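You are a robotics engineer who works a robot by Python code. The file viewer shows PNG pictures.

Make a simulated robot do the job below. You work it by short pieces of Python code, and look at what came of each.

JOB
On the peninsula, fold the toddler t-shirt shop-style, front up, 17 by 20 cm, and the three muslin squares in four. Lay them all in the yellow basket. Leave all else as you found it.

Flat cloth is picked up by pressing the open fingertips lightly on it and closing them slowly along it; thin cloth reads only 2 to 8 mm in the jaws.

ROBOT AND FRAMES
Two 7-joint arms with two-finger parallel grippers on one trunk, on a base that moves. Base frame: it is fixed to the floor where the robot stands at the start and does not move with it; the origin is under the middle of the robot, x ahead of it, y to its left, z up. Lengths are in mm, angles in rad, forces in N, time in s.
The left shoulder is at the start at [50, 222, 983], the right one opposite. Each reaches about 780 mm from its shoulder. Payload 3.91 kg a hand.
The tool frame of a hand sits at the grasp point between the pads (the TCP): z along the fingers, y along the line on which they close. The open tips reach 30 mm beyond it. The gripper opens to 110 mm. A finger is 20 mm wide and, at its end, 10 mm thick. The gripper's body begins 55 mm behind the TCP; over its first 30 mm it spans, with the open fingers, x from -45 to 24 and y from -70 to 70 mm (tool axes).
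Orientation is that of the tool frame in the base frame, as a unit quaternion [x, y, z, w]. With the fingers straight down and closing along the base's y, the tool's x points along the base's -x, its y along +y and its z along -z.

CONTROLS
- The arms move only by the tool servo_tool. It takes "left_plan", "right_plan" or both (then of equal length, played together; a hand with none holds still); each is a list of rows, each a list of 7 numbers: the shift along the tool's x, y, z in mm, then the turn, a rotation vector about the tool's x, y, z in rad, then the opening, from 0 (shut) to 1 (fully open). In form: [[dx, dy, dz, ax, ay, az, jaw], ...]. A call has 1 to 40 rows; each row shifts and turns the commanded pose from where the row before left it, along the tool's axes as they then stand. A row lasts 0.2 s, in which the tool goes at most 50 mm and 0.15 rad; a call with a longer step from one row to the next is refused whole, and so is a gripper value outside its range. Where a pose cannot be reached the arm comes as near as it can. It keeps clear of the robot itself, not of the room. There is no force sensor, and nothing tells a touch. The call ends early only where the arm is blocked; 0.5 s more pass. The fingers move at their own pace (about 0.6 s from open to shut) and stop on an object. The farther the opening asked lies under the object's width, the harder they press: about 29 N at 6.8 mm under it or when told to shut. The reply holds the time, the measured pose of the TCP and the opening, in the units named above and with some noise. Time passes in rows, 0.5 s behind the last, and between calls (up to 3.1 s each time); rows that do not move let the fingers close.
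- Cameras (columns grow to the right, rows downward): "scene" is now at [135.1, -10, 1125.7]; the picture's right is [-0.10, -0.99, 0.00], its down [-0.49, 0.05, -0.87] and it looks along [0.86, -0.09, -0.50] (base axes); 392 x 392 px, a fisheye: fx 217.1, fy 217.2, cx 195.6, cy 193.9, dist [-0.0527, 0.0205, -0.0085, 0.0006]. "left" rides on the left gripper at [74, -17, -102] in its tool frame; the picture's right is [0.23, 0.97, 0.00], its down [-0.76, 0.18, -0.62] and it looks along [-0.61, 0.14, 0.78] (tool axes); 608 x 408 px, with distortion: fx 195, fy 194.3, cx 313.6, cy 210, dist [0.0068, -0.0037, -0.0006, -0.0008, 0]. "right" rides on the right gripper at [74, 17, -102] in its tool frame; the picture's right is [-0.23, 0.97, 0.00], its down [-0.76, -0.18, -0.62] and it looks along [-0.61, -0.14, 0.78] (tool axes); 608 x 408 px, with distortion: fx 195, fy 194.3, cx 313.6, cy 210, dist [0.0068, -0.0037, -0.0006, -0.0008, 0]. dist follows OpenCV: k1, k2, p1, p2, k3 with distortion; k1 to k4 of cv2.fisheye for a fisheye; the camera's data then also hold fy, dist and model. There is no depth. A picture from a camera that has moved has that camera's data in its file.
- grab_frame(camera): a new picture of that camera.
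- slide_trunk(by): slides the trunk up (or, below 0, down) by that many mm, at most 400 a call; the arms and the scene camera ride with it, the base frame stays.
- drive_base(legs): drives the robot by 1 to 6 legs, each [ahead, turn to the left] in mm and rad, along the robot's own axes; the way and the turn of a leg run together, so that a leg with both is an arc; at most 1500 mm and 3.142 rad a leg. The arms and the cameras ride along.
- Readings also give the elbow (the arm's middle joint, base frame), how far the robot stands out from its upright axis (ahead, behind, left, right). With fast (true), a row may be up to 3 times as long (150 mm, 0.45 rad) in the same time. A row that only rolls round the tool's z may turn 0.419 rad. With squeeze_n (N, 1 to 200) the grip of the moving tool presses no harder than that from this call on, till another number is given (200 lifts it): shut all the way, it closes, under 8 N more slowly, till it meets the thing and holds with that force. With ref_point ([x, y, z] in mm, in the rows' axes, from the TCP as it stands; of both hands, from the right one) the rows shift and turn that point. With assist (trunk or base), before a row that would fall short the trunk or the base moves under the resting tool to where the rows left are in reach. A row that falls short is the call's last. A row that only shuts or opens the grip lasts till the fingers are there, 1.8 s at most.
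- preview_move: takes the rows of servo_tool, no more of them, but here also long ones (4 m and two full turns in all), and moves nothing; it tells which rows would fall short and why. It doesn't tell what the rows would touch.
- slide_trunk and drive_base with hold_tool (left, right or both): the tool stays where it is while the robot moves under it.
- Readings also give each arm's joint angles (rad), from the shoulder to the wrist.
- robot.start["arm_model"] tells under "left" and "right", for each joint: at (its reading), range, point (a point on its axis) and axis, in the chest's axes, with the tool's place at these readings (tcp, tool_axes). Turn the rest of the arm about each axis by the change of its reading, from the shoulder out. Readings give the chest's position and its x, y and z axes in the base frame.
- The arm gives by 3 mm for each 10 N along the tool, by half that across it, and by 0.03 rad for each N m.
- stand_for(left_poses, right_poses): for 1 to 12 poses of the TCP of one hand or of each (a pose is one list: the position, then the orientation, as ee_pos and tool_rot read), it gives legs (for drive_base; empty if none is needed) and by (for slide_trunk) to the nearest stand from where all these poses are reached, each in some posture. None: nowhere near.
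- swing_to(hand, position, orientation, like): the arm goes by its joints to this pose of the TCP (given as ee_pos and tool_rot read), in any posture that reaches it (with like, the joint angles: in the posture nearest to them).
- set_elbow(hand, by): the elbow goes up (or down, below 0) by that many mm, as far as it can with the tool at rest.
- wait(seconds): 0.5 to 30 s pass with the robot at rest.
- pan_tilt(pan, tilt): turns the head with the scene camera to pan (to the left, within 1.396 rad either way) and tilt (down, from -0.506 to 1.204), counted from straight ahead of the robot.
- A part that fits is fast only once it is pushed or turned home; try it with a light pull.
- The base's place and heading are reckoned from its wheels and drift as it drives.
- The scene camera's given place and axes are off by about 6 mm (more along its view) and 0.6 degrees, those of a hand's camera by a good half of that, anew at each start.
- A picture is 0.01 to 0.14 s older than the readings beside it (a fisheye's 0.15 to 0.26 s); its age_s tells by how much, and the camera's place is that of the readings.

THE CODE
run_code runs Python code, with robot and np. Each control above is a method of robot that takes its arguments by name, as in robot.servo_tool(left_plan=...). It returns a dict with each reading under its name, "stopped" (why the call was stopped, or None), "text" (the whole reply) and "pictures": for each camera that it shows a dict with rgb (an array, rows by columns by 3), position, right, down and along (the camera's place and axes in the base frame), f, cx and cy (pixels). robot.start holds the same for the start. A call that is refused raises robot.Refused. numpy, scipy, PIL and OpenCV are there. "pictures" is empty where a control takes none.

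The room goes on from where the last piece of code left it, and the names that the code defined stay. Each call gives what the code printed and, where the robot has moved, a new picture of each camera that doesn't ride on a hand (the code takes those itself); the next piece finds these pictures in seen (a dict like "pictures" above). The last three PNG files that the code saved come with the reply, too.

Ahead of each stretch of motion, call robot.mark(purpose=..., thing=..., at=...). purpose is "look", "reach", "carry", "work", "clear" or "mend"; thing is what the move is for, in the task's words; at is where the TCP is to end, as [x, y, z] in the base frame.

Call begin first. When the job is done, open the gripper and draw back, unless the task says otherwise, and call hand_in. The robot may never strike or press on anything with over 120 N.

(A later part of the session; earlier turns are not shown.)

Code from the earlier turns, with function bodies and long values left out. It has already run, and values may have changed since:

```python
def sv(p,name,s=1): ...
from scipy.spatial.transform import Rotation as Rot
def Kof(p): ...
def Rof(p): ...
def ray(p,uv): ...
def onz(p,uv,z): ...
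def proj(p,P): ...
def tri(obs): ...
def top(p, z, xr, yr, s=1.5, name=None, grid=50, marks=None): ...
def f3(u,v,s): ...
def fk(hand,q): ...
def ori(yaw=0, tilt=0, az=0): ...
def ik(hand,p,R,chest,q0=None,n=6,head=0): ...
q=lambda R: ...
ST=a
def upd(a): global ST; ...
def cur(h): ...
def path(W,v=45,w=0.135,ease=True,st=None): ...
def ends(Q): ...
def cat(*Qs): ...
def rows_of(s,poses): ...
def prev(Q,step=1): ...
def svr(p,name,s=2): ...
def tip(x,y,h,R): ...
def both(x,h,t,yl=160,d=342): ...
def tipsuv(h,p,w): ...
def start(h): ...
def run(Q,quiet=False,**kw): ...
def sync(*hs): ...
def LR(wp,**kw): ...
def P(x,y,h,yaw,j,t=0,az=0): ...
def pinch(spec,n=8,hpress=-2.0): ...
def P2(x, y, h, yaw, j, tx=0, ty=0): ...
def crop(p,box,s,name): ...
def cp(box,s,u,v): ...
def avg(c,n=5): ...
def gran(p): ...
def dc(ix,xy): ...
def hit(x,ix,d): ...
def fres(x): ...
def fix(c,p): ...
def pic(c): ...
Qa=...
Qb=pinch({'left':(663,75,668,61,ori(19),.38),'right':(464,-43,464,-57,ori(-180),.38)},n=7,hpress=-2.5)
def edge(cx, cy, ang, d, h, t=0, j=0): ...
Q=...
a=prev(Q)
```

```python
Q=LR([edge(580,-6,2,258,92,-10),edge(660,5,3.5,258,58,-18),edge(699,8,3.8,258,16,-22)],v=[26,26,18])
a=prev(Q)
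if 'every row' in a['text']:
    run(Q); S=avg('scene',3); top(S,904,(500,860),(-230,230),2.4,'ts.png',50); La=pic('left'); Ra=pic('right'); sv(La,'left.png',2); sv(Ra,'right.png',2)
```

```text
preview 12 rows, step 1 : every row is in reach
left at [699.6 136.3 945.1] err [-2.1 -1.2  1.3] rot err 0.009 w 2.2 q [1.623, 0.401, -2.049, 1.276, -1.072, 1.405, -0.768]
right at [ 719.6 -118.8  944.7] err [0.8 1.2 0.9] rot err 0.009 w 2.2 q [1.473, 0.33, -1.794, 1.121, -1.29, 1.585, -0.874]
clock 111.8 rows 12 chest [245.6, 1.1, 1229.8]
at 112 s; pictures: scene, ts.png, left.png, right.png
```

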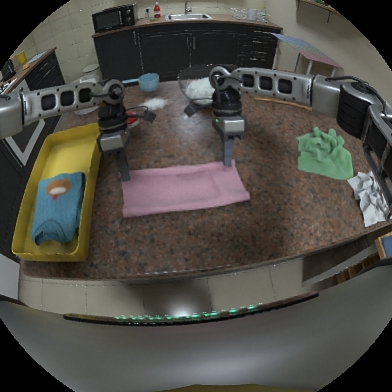

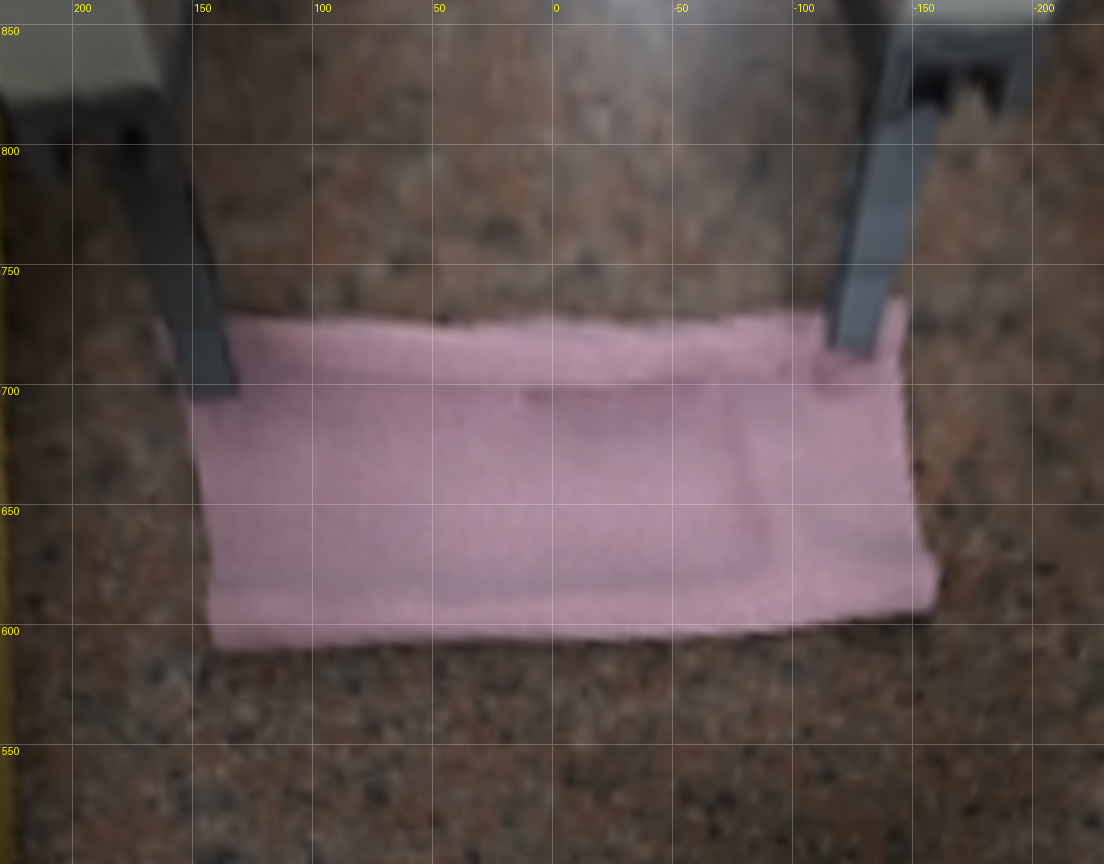

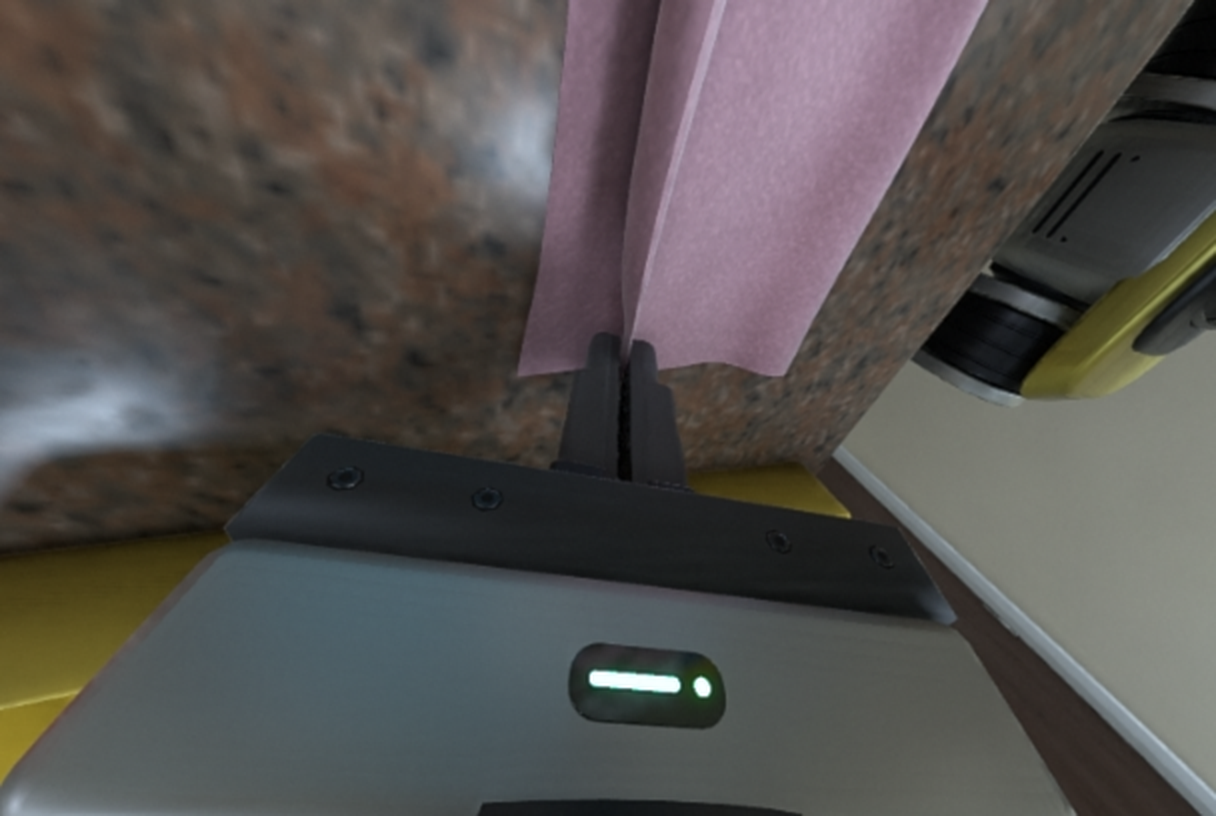

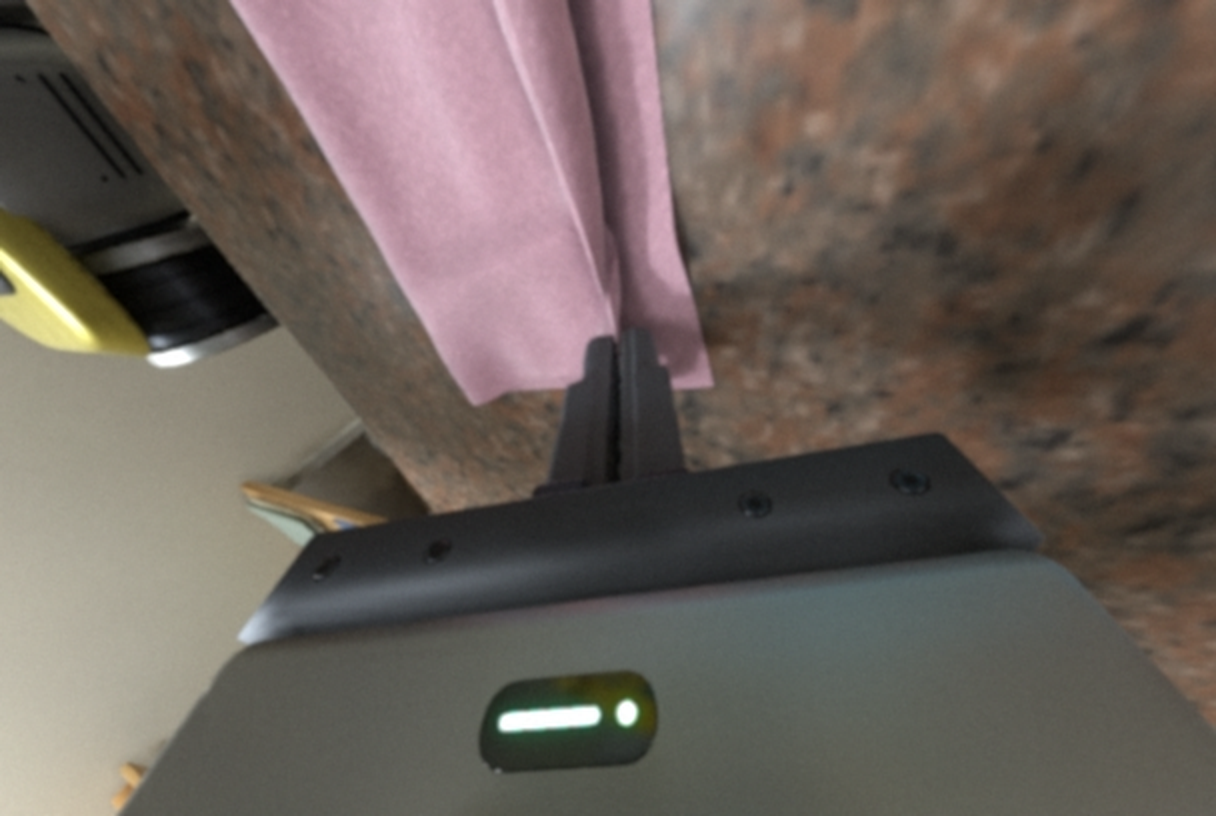

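```python
print('lower corners',onz(La,f3(519,376,2),902).round(),onz(Ra,f3(713,387,2),902).round())
print('fold ends',tri([(La,f3(785,376,2)),(S,proj(S,[591,141,904])[0])]),tri([(Ra,f3(476,405,2)),(S,proj(S,[608,-158,904])[0])]))
top(La,903,(540,780),(20,220),4,'tl.png',20); top(Ra,903,(540,780),(-200,0),4,'tr.png',20)
```

```text
lower corners [[721. 156. 902.]] [[ 739. -142.  902.]]
fold ends (array([585.75678072, 139.03910777, 914.52074406]), [1.4486055321657145, 1.4486055321657179]) (array([ 606.68380913, -159.1412149 ,  908.86770081]), [2.879950876253159, 2.8799508762530994])
at 112 s; pictures: tl.png, tr.png
```

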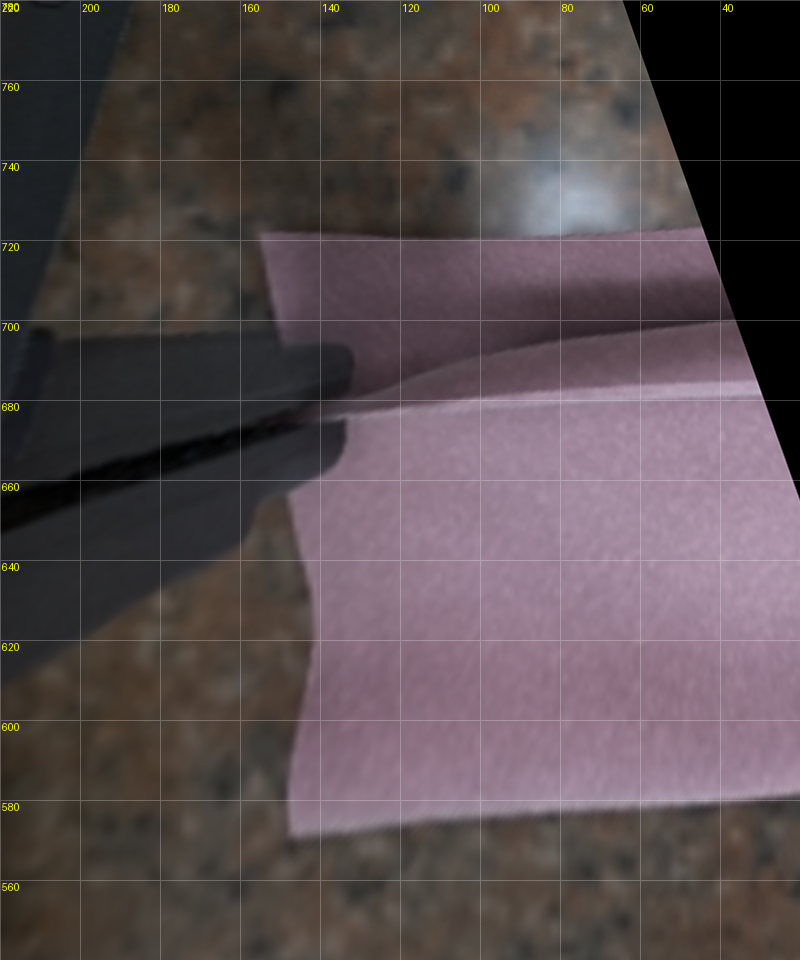

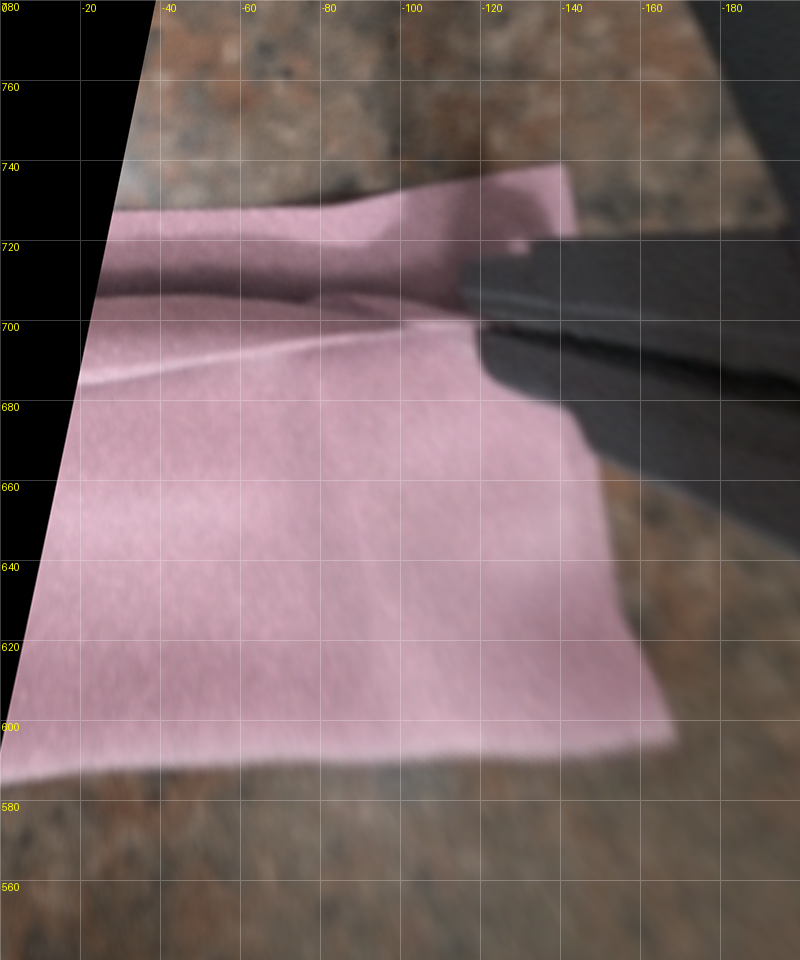

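```python
robot.mark(purpose='clear',thing='pink muslin square',at=[730,-120,990])
Qa=LR([edge(691,7.5,3.8,258,14,-22),edge(694,7.5,3.8,258,18,-18,.3)],v=[6,1.5],ease=False)
Qb=LR([edge(724,9.5,3.8,258,20,-10,.32),edge(738,10,3.8,258,55,-3,.36)],v=[14,26],st=ends(Qa))
run(cat(Qa,Qb),quiet=True)
robot.mark(purpose='reach',thing='pink muslin square',at=[708,128,931])
Q=path({'left':[P2(660,150,90,55,.38,2),P2(603,132,75,5,.38,4)],'right':[P2(745,-20,100,-130,.38,0),P2(709,143,75,-175,.38,-2)]})
a=prev(Q)
if 'every row' in a['text']:
    run(Q); S=avg('scene',3); top(S,904,(500,860),(-230,230),2.4,'ts.png',50); La=pic('left'); Ra=pic('right'); top(La,903,(540,780),(-20,220),3.5,'tl.png',20); top(Ra,903,(540,780),(-20,220),3.5,'tr.png',20)
```

```text
preview 14 rows, step 1 : every row is in reach
left at [ 599.4  132.3 1004.8] err [-1.5  0.3 -0.1] rot err 0.005 w 41.8 q [1.923, 0.667, -2.096, 2.182, -1.58, 1.159, -1.597]
right at [ 710.2  142.5 1004.2] err [ 0.2 -0.5 -0.8] rot err 0.006 w 41.1 q [1.592, -0.349, -1.792, 0.766, -1.365, 1.447, 1.005]
clock 117.8 rows 14 chest [245.6, 1.0, 1230.1]
at 118 s; pictures: scene, ts.png, tl.png, tr.png
```

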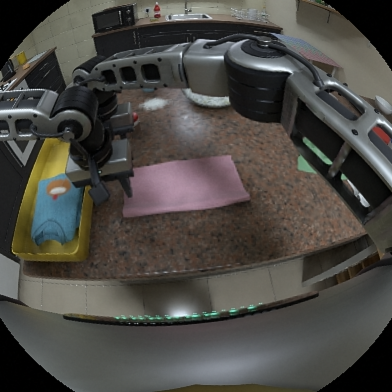

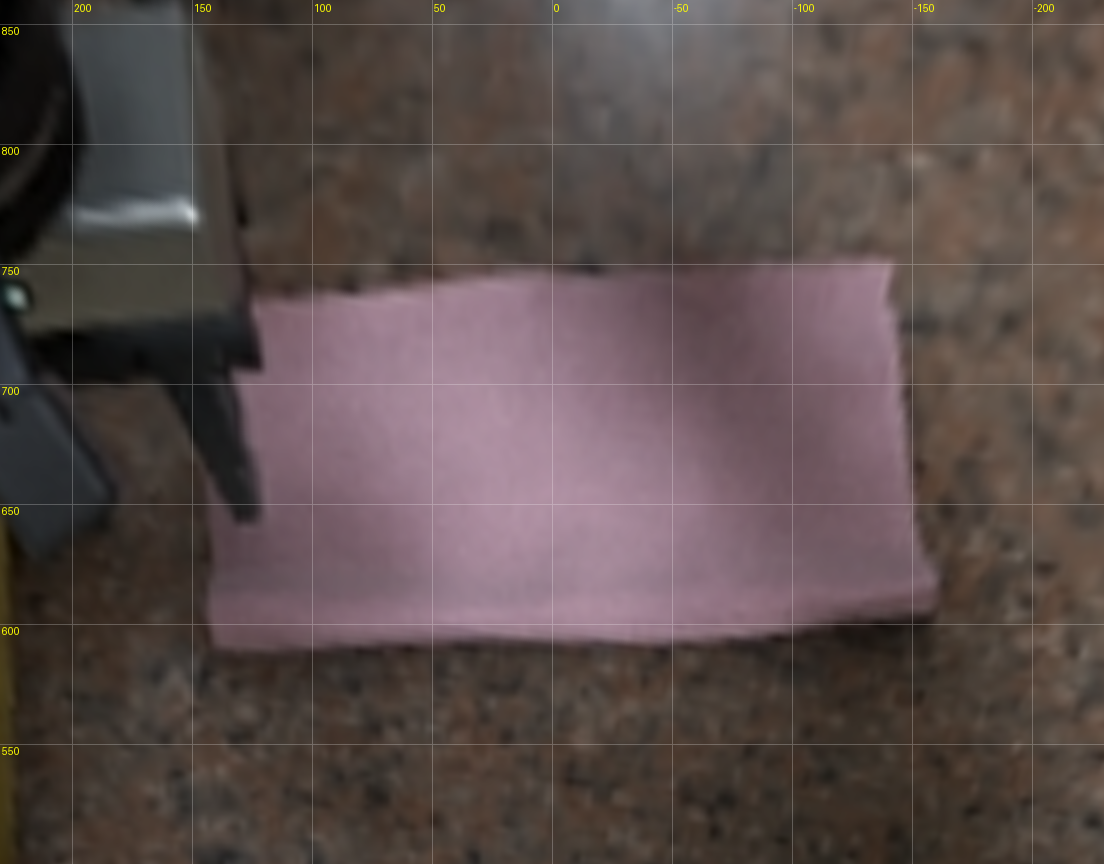

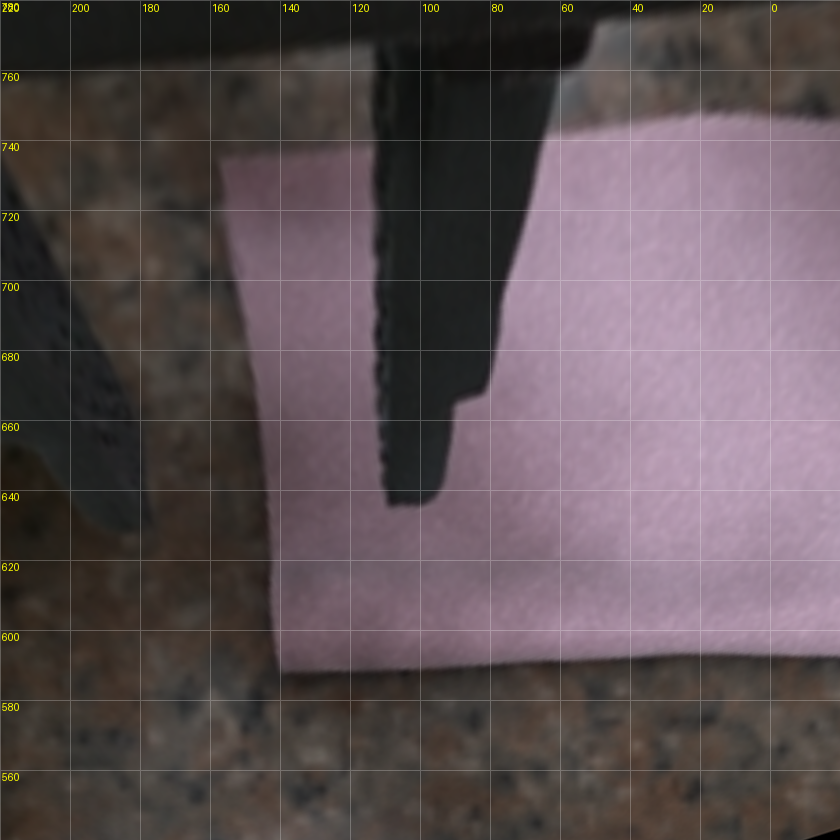

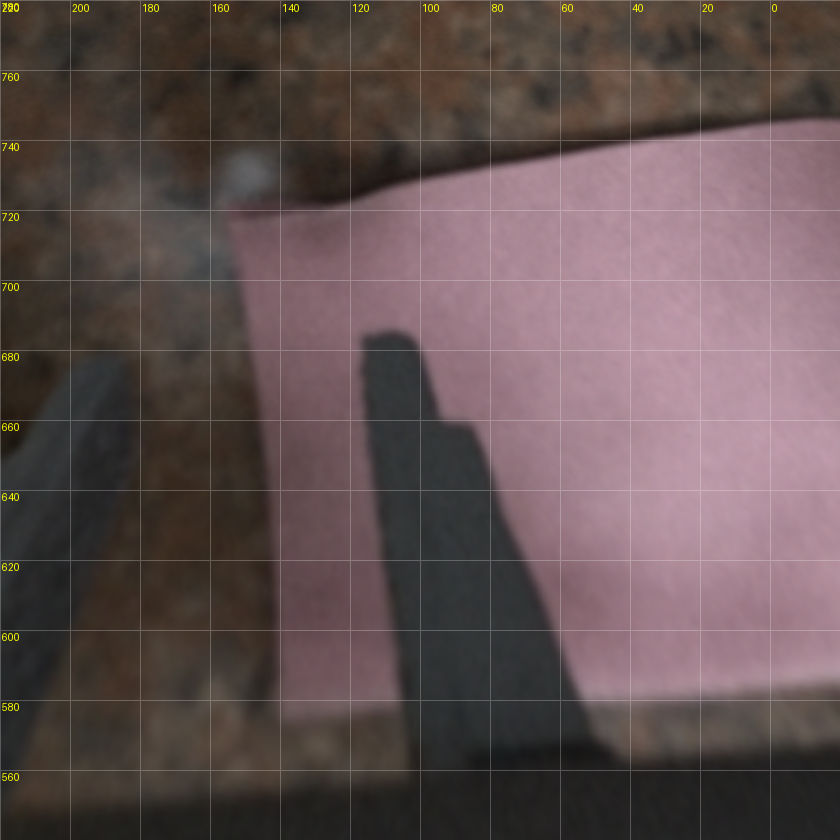

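```python
Ra_,Rb_=P2(0,0,0,5,0,4)[1],P2(0,0,0,-175,0,-3)[1]
Qa=path({'left':[P2(602,135,14,5,.38,4),P2(602,135,-2,5,.38,4)],'right':[P2(706,145,14,-175,.38,-3),P2(706,145,-2,-175,.38,-3)]},v=[36,8])
Qb=pinch({'left':(602,135,603.5,116,Ra_,.38),'right':(706,145,707.5,126,Rb_,.38)},n=7)
Q=cat(Qa,Qb); a=prev(Q)
if 'every row' in a['text']:
    run(Q); sv(pic('left'),'left.png',2); sv(pic('right'),'right.png',2)
```

```text
preview 13 rows, step 1 : every row is in reach
left at [600.9 116.8 931.8] err [-0.5  0.8  3.8] rot err 0.002 w 6.3 q [1.749, 0.553, -2.173, 2.086, -1.77, 1.054, -1.496]
right at [709.1 127.2 931.8] err [0.  1.2 3.7] rot err 0.004 w 3.0 q [1.45, -0.323, -1.859, 0.745, -1.412, 1.342, 0.97]
clock 120.6 rows 13 chest [244.4, 1.1, 1229.5]
at 121 s; pictures: scene, left.png, right.png
```

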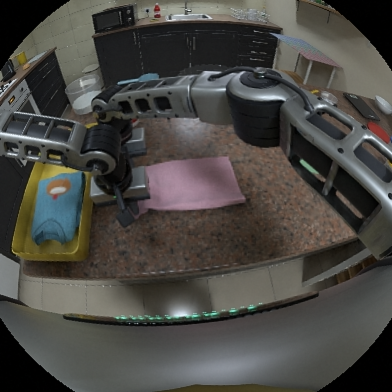

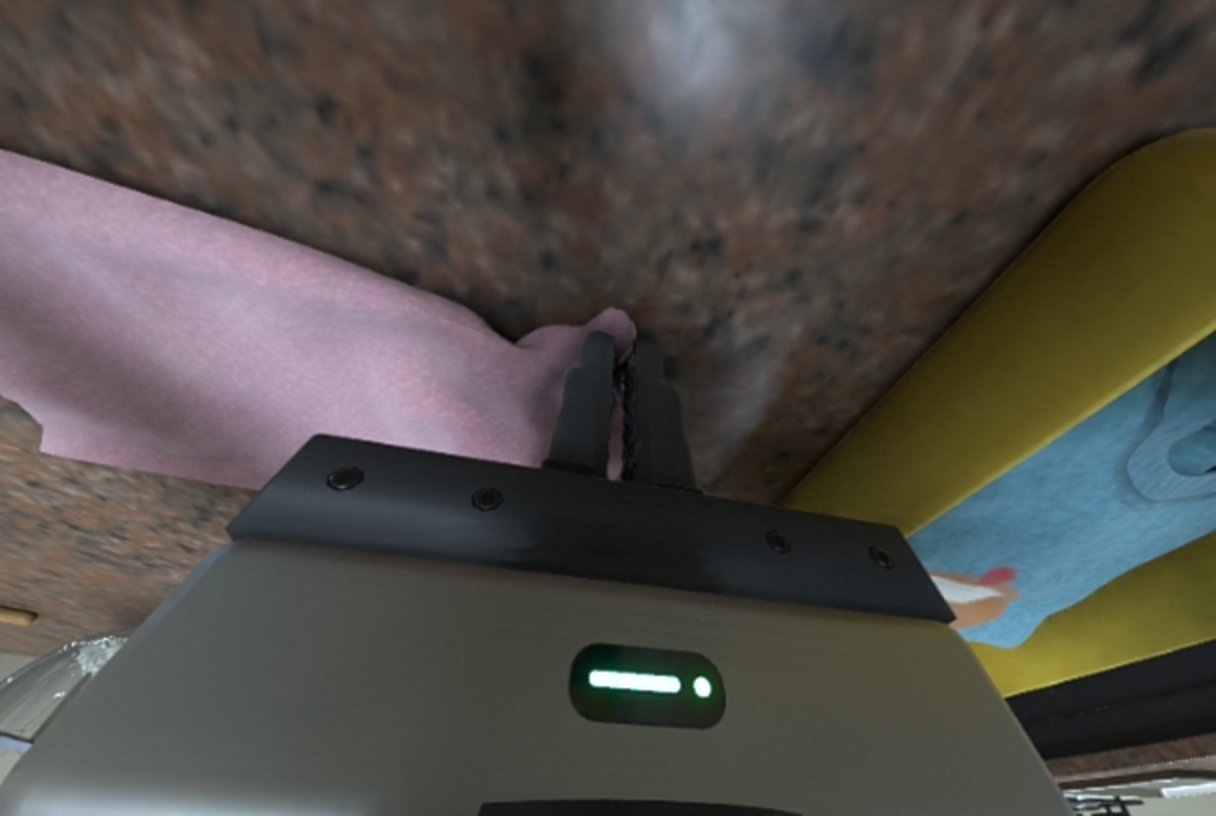

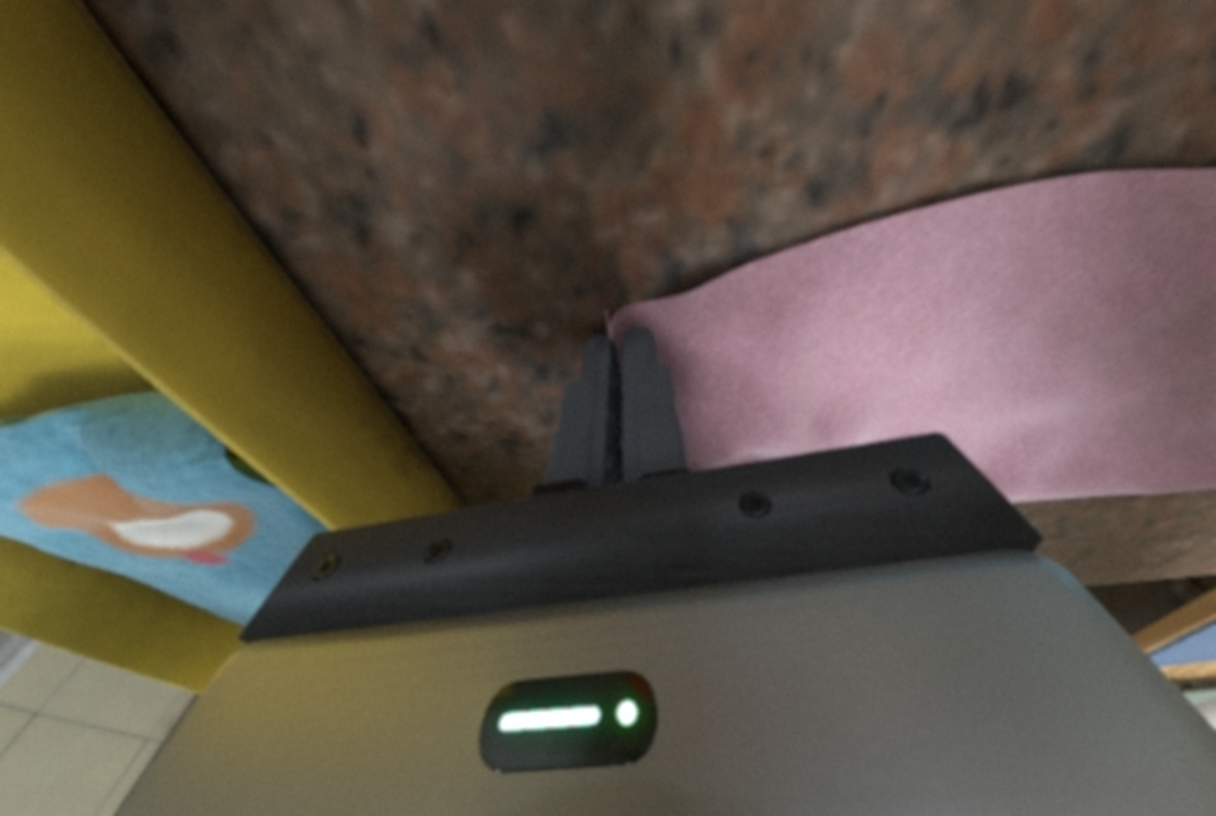

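```python
S=avg('scene',3); top(S,904,(540,800),(-200,60),3.5,'ts.png',20)
```

```text
at 121 s; pictures: ts.png
```

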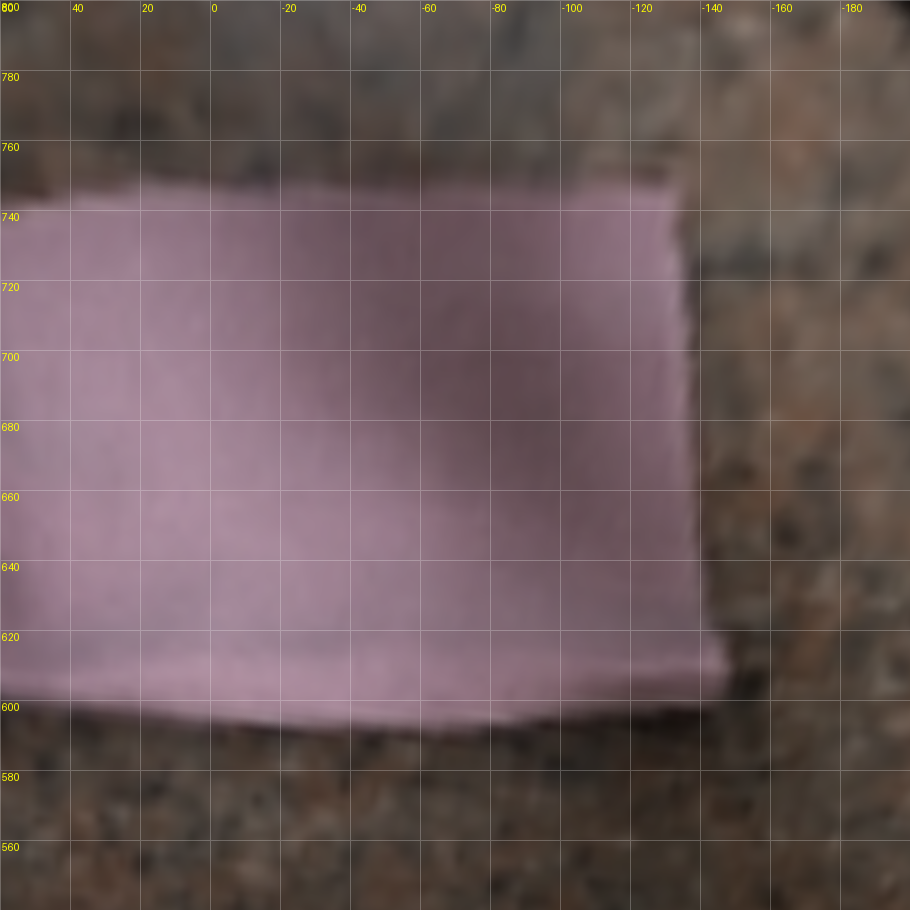

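```python
robot.mark(purpose='work',thing='pink muslin square',at=[717,-105,950])
def two(s,h,t,l0,l1,r0,r1,yaw,j=0,tl=12):
    l=np.array(l0)+(np.array(l1)-l0)*s; r=np.array(r0)+(np.array(r1)-r0)*s
    return P2(*l,h,yaw,j,4,min(t,tl)),P2(*r,h,yaw-180,j,-3,t)
F=dict(l0=(603.5,116),l1=(612,-104),r0=(707.5,126),r1=(717,-95),yaw=4)
Q=LR([two(.08,42,3,**F),two(.36,88,10,**F),two(.64,85,16,**F),two(.9,48,22,**F),two(1,22,22,**F)],v=[22,28,28,24,16])
a=prev(Q)
if 'every row' in a['text']:
    run(Q); S=avg('scene',3); top(S,908,(540,800),(-200,60),3.5,'ts.png',20); La=pic('left'); Ra=pic('right'); sv(La,'left.png',2); sv(Ra,'right.png',2)
```

```text
preview 14 rows, step 1 : every row is in reach
left at [ 608.  -109.5  952.1] err [-1.9  0.7  0.8] rot err 0.006 w 1.9 q [1.67, -0.3, -1.997, 1.332, -1.428, 1.363, -1.492]
right at [ 719.6 -106.7  948.8] err [ 1.  -0.5 -1. ] rot err 0.002 w 3.0 q [1.431, 0.649, -1.714, 1.538, -1.365, 1.084, 0.714]
clock 124.0 rows 14 chest [245.6, 1.1, 1230.0]
at 124 s; pictures: scene, ts.png, left.png, right.png
```

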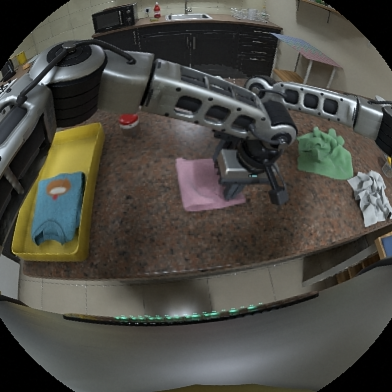

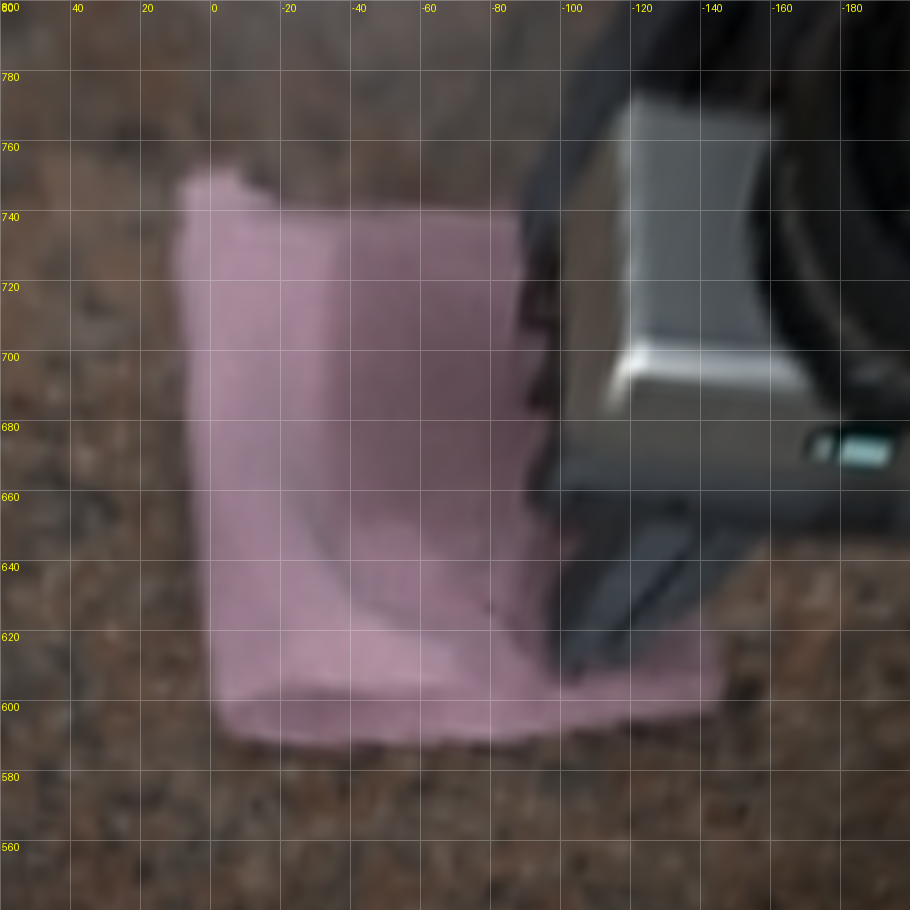

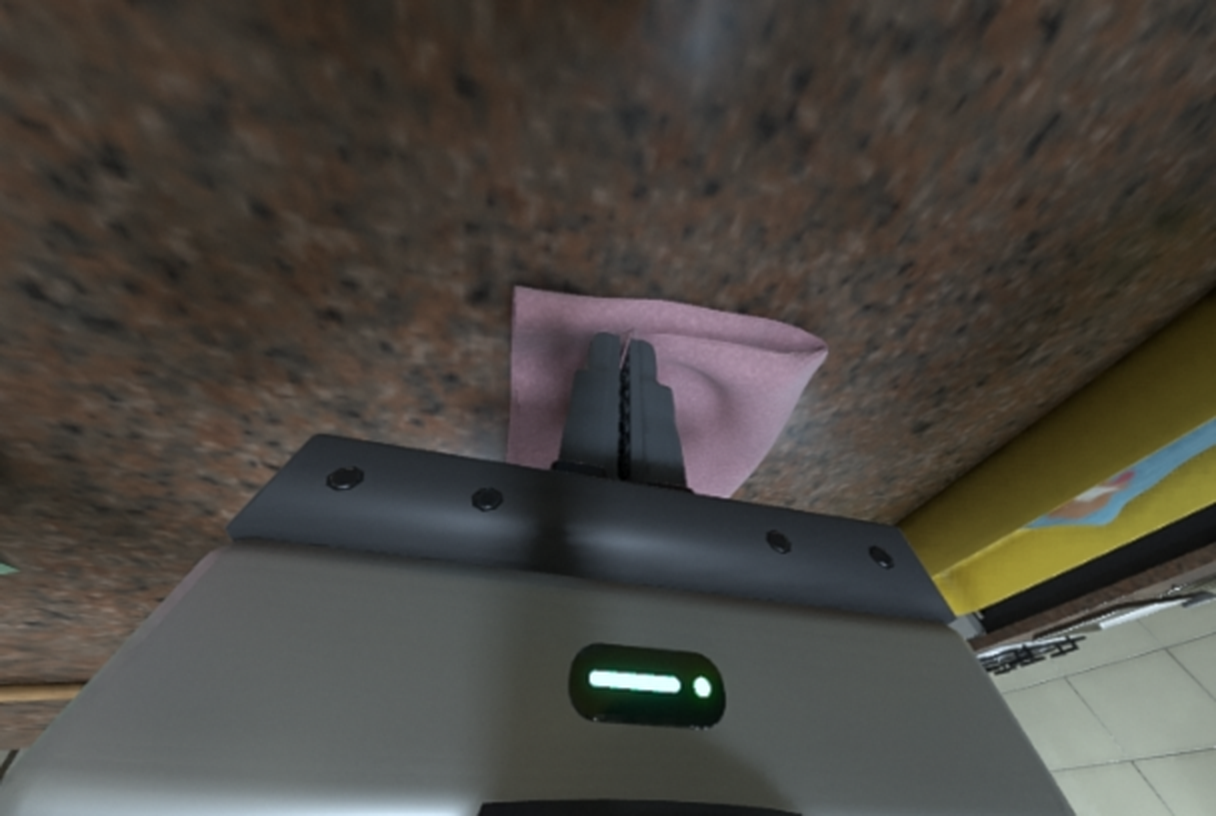

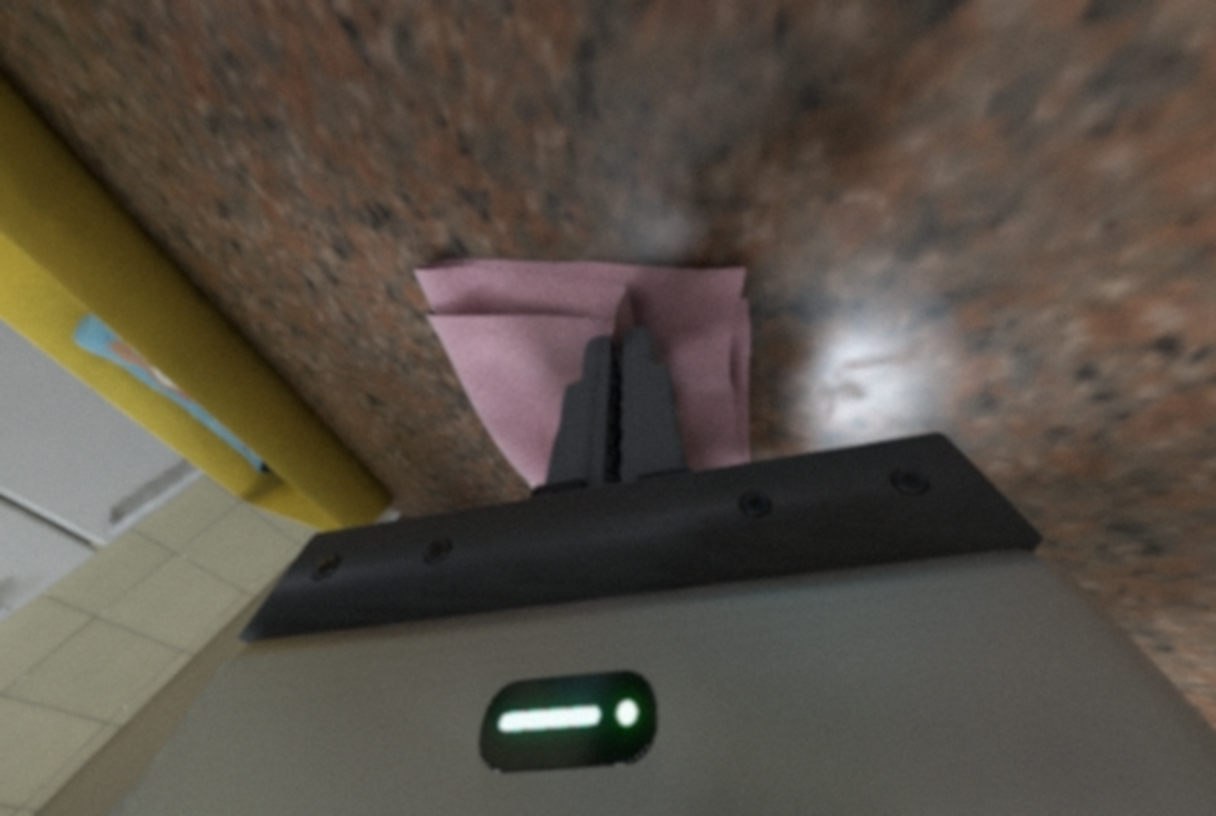

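```python
robot.mark(purpose='clear',thing='pink muslin square',at=[717,-130,1000])
Qa=LR([two(1.005,19,20,**F,tl=10),two(1.025,24,15,**F,j=.3,tl=8)],v=[6,1.5],ease=False)
a1=two(1.15,27,8,**F,j=.33,tl=0); 
Qb=path({'left':[a1[0],P2(612,-135,70,4,.38,3,-4),P2(668,-10,85,4,.42,0,-3)],'right':[a1[1],P2(722,-150,75,-176,.38,0,2),P2(720,-300,130,-170,.38)]},v=[14,28,45],st=ends(Qa))
Q=cat(Qa,Qb); a=prev(Q)
if 'every row' in a['text']:
    run(Q); S=avg('scene',3); La=pic('left'); Ra=avg('right',3); top(La,908,(540,800),(-200,60),3.5,'tl.png',20); sv(La,'left.png',2); sv(Ra,'right.png',2)
```

```text
preview 15 rows, step 1 : every row is in reach
left at [ 666.8   -7.4 1014.8] err [-1.2  1.  -0.2] rot err 0.008 w 45.9 q [1.751, 0.227, -1.873, 1.621, -1.384, 1.25, -1.733]
right at [ 720.2 -300.1 1060.2] err [ 0.2 -0.1  0.2] rot err 0.008 w 41.4 q [1.754, 0.972, -1.758, 1.625, -1.471, 1.525, 0.468]
clock 127.6 rows 15 chest [245.6, 1.1, 1230.1]
at 128 s; pictures: scene, tl.png, left.png, right.png
```

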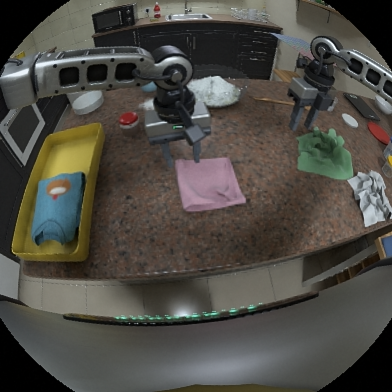

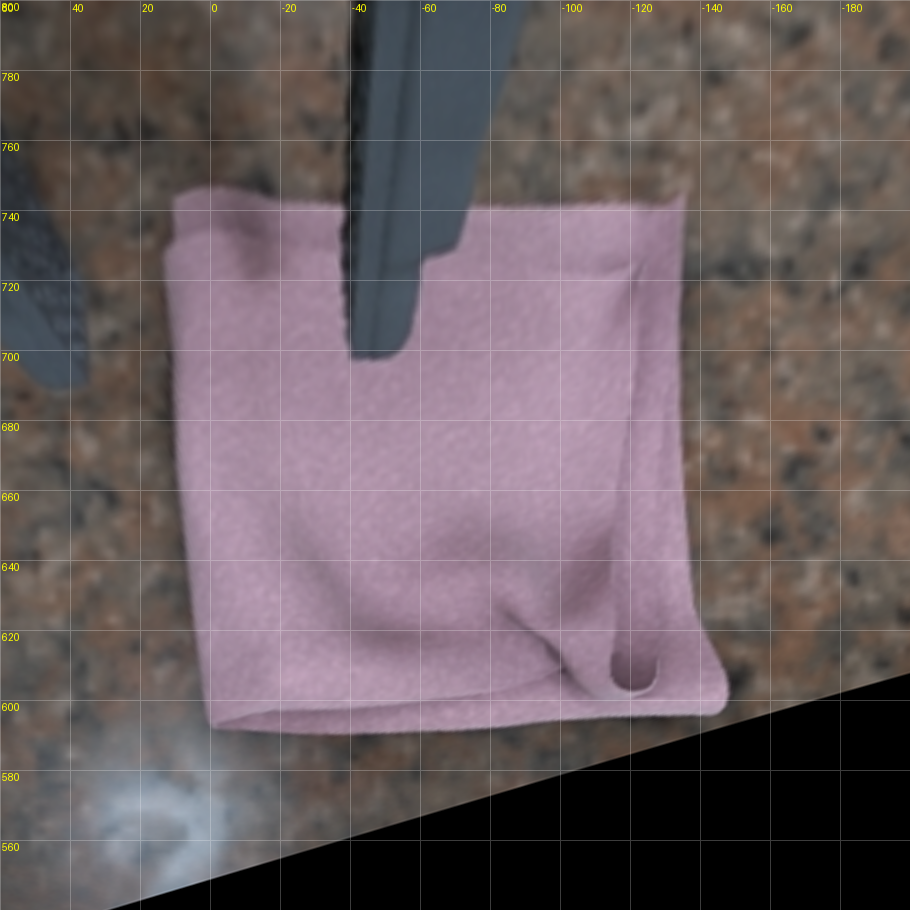

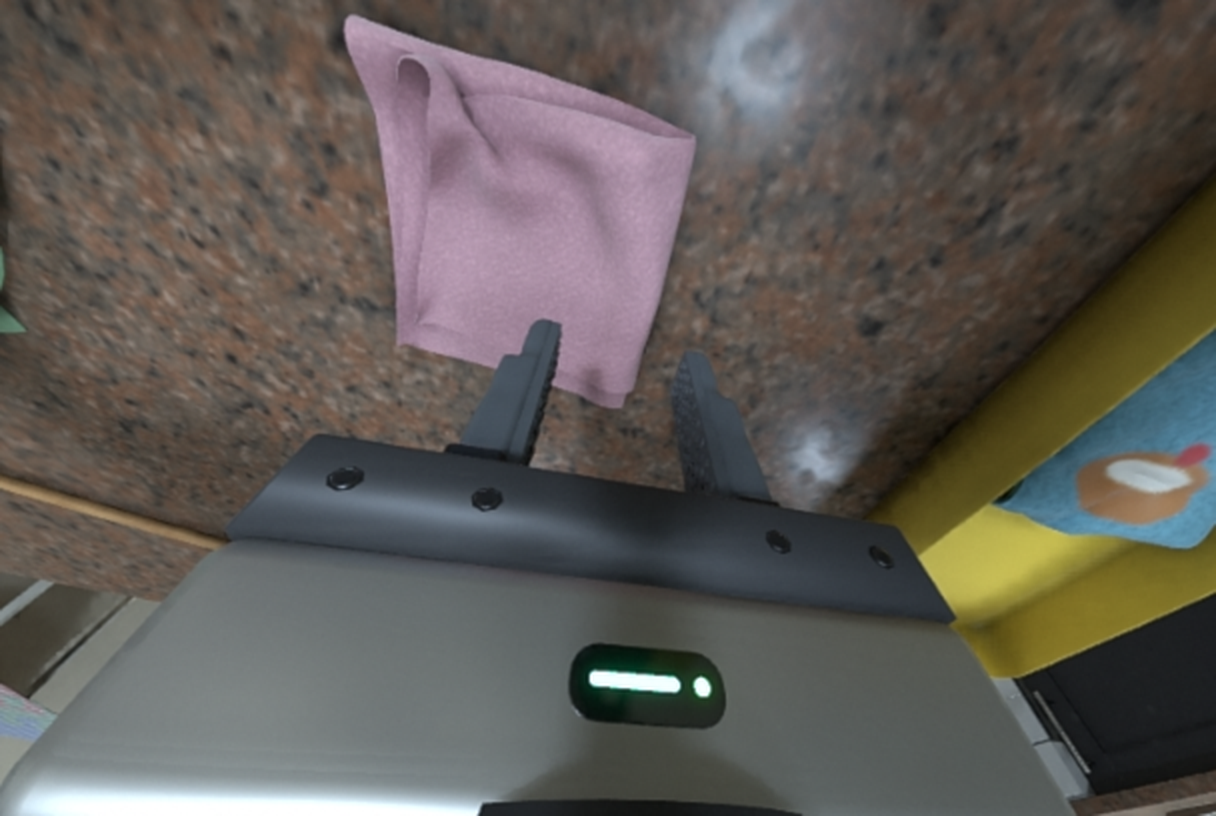

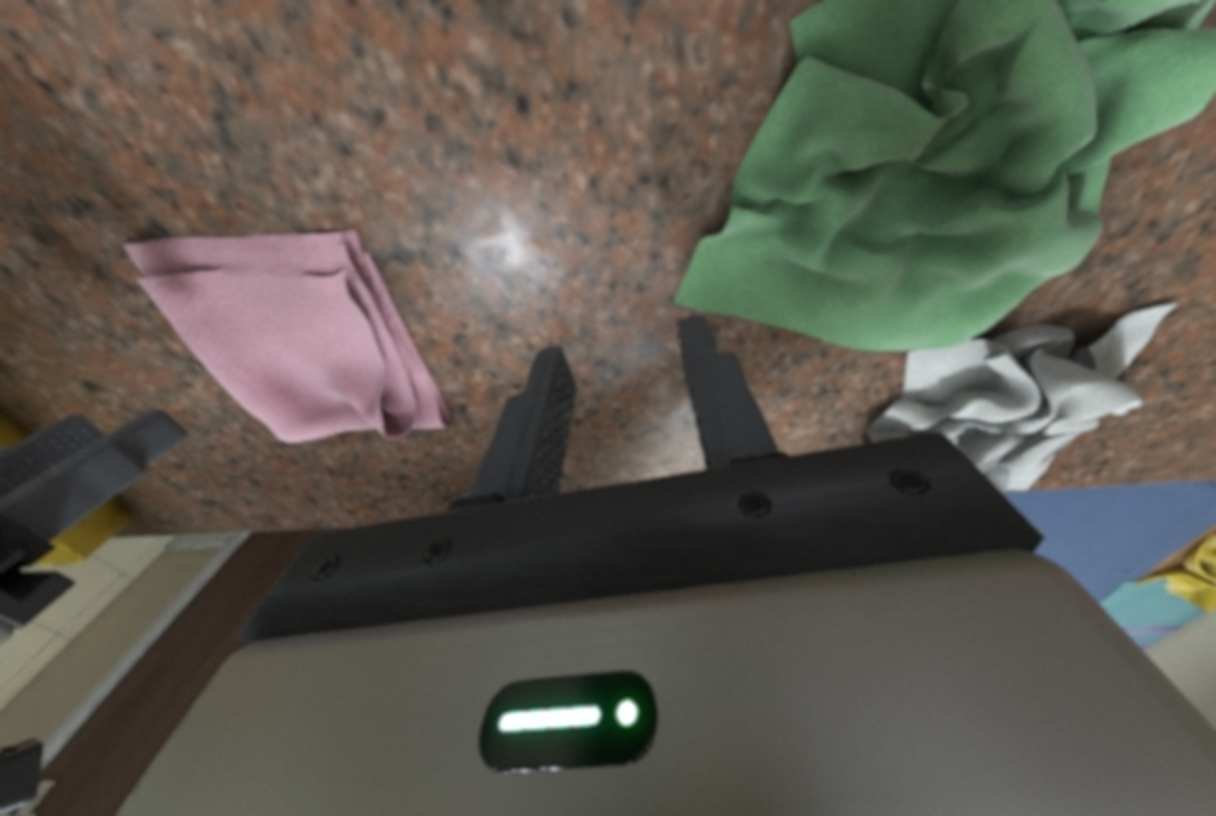

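```python
def carry(yaw0,hend=20,ty=-18,tx=0,yend=388):
    return [P2(685,10,45,yaw0-6,0,0,-10),P2(745,95,60,yaw0-16,0,tx/2,-16),P2(782,185,78,yaw0-6,0,tx,ty),P2(795,260,78,yaw0-2,0,tx,ty),P2(806,335,55,yaw0,0,tx,ty),P2(811,yend,hend,yaw0,0,tx,ty)]
for tx,ty in [(0,-18),(0,-8),(10,-15),(15,-20)]:
    Q=path({'left':[P2(670,-22,0,4,0)]+carry(1,tx=tx,ty=ty)+[P2(811,415,40,1,.3,tx,0)]},v=30); print(tx,ty); prev(Q)
    w=carry(1,tx=tx,ty=ty)[-1]; print(ik('left',w[0],w[1],ST['chest position'],ST['left_joint angles'],n=1))
```

```text
0 -18
preview 23 rows, step 1 : left hand would fall short: row 18, 19, 20 (row 18: joint 7 at its end (1 is at the shoulder); short by 9.0 mm and 0.0 rad; another posture of the arm reaches the last pose; with assist the robot looks for a place from which the rows are in reach)
(np.float64(30.8), array([ 1.22,  0.83, -1.22,  0.92, -1.57,  1.43, -2.99]))
0 -8
preview 21 rows, step 1 : left hand would fall short: row 19, 20 (row 19: joint 7 at its end (1 is at the shoulder); short by 19.0 mm and 0.0 rad; another posture of the arm reaches the last pose; with assist the robot looks for a place from which the rows are in reach)
(np.float64(13.3), array([ 1.33,  0.78, -1.44,  0.9 , -1.57,  1.4 , -2.99]))
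10 -15
preview 22 rows, step 1 : left hand would fall short: row 19 (row 19: joint 7 at its end (1 is at the shoulder); short by 11.0 mm and 0.0 rad; another posture of the arm reaches the last pose; with assist the robot looks for a place from which the rows are in reach)
(np.float64(10.8), array([ 1.18,  0.92, -1.24,  1.06, -1.57,  1.26, -2.99]))
15 -20
preview 23 rows, step 1 : left hand would fall short: row 19, 20 (row 19: joint 7 at its end (1 is at the shoulder); short by 9.0 mm and 0.0 rad; another posture of the arm reaches the last pose; with assist the robot looks for a place from which the rows are in reach)
(np.float64(13.3), array([ 1.05,  0.97, -1.07,  1.13, -1.57,  1.2 , -2.99]))
at 128 s; pictures: scene
```

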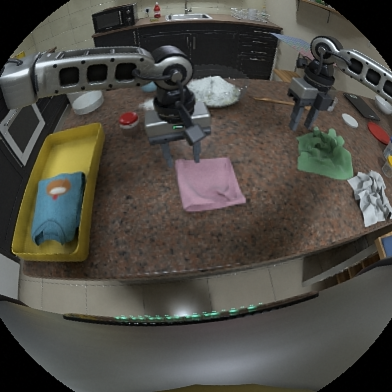

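```python
for yw,tx,ty in [(2,0,0),(2,10,0),(8,0,-4),(8,10,-6),(8,18,-8),(12,10,-10)]:
    W=[P2(685,10,45,yw-4,0,0,-8),P2(745,95,60,yw-14,0,tx/2,-14),P2(782,185,78,yw-6,0,tx,-14),P2(795,260,78,yw-2,0,tx,-12),P2(806,335,55,yw,0,tx,ty),P2(811,388,20,yw,0,tx,ty)]
    Q=path({'left':[P2(670,-22,0,4,0)]+W+[P2(811,405,40,yw,.3,tx,4)]},v=30); print(yw,tx,ty); prev(Q)
    print(ik('left',W[-1][0],W[-1][1],ST['chest position'],ST['left_joint angles'],n=1))
```

```text
2 0 0
preview 21 rows, step 1 : every row is in reach
(np.float64(0.0), array([ 1.54,  0.71, -1.91,  0.86, -1.35,  1.29, -2.98]))
2 10 0
preview 21 rows, step 1 : every row is in reach
(np.float64(0.0), array([ 1.59,  0.86, -1.96,  1.15, -1.45,  1.07, -2.83]))
8 0 -4
preview 21 rows, step 1 : every row is in reach
(np.float64(0.0), array([ 1.51,  0.72, -1.86,  0.82, -1.3 ,  1.3 , -2.95]))
8 10 -6
preview 22 rows, step 1 : every row is in reach
(np.float64(0.0), array([ 1.54,  0.89, -1.88,  1.09, -1.35,  1.08, -2.84]))
8 18 -8
preview 22 rows, step 1 : every row is in reach
(np.float64(0.0), array([ 1.54,  1.  , -1.89,  1.25, -1.4 ,  0.9 , -2.77]))
12 10 -10
preview 22 rows, step 1 : every row is in reach
(np.float64(0.0), array([ 1.5 ,  0.9 , -1.82,  1.05, -1.29,  1.09, -2.84]))
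at 128 s; pictures: scene
```

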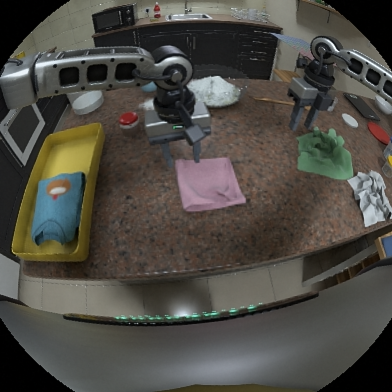

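```python
def pinch(spec,n=7,hpress=-2.0,lag=1.5):
    Q={}
    for h,(x0,y0,x1,y1,R,j0) in spec.items():
        Q[h]=[]
        for i in range(1,n+3):
            s=min(1,i/n); sj=float(np.clip((i-lag)/n,0,1))
            Q[h].append((tip(x0+(x1-x0)*s,y0+(y1-y0)*s,hpress-.06*(i%2),R),R,j0*(1-sj)))
    return Q
robot.mark(purpose='reach',thing='pink muslin square',at=[669,-22,932])
Rp_=P2(0,0,0,8,0,6,-3)[1]
Qa=path({'left':[P2(667,-3,22,8,.4,6,-3),P2(667,-3,-1.5,8,.4,6,-3)]},v=[36,12])
Qb=pinch({'left':(667,-3,669.5,-22,Rp_,.4)},hpress=-1.5)
run(cat(Qa,Qb))
if ST['left_width']>1.5:
    robot.mark(purpose='carry',thing='pink muslin square',at=[811,388,950])
    W=[P2(682,5,42,4,0,6,-8),P2(742,90,58,-8,0,6,-14),P2(780,185,78,0,0,6,-14),P2(792,262,76,4,0,6,-12)]
    Q=path({'left':W},v=26); a=prev(Q)
    if 'every row' in a['text']:
        run(Q); S=avg('scene',3); crop(S,(20,100,170,230),7,'c1.png'); sv(pic('left'),'left.png',2)
```

```text
left at [665.3 -20.5 932.1] err [-1.1 -0.1  3.9] rot err 0.008 w 4.1 q [1.632, 0.143, -2.012, 1.614, -1.639, 1.07, -1.497]
clock 135.6 rows 14 chest [245.1, 1.3, 1231.1]
preview 15 rows, step 1 : every row is in reach
left at [ 788.4  269.  1004.7] err [-0.5  0.8 -0.5] rot err 0.005 w 3.0 q [1.695, 0.819, -1.908, 1.349, -1.283, 1.162, -2.604]
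clock 139.2 rows 15 chest [245.7, 1.1, 1229.1]
at 139 s; pictures: scene, c1.png, left.png
```

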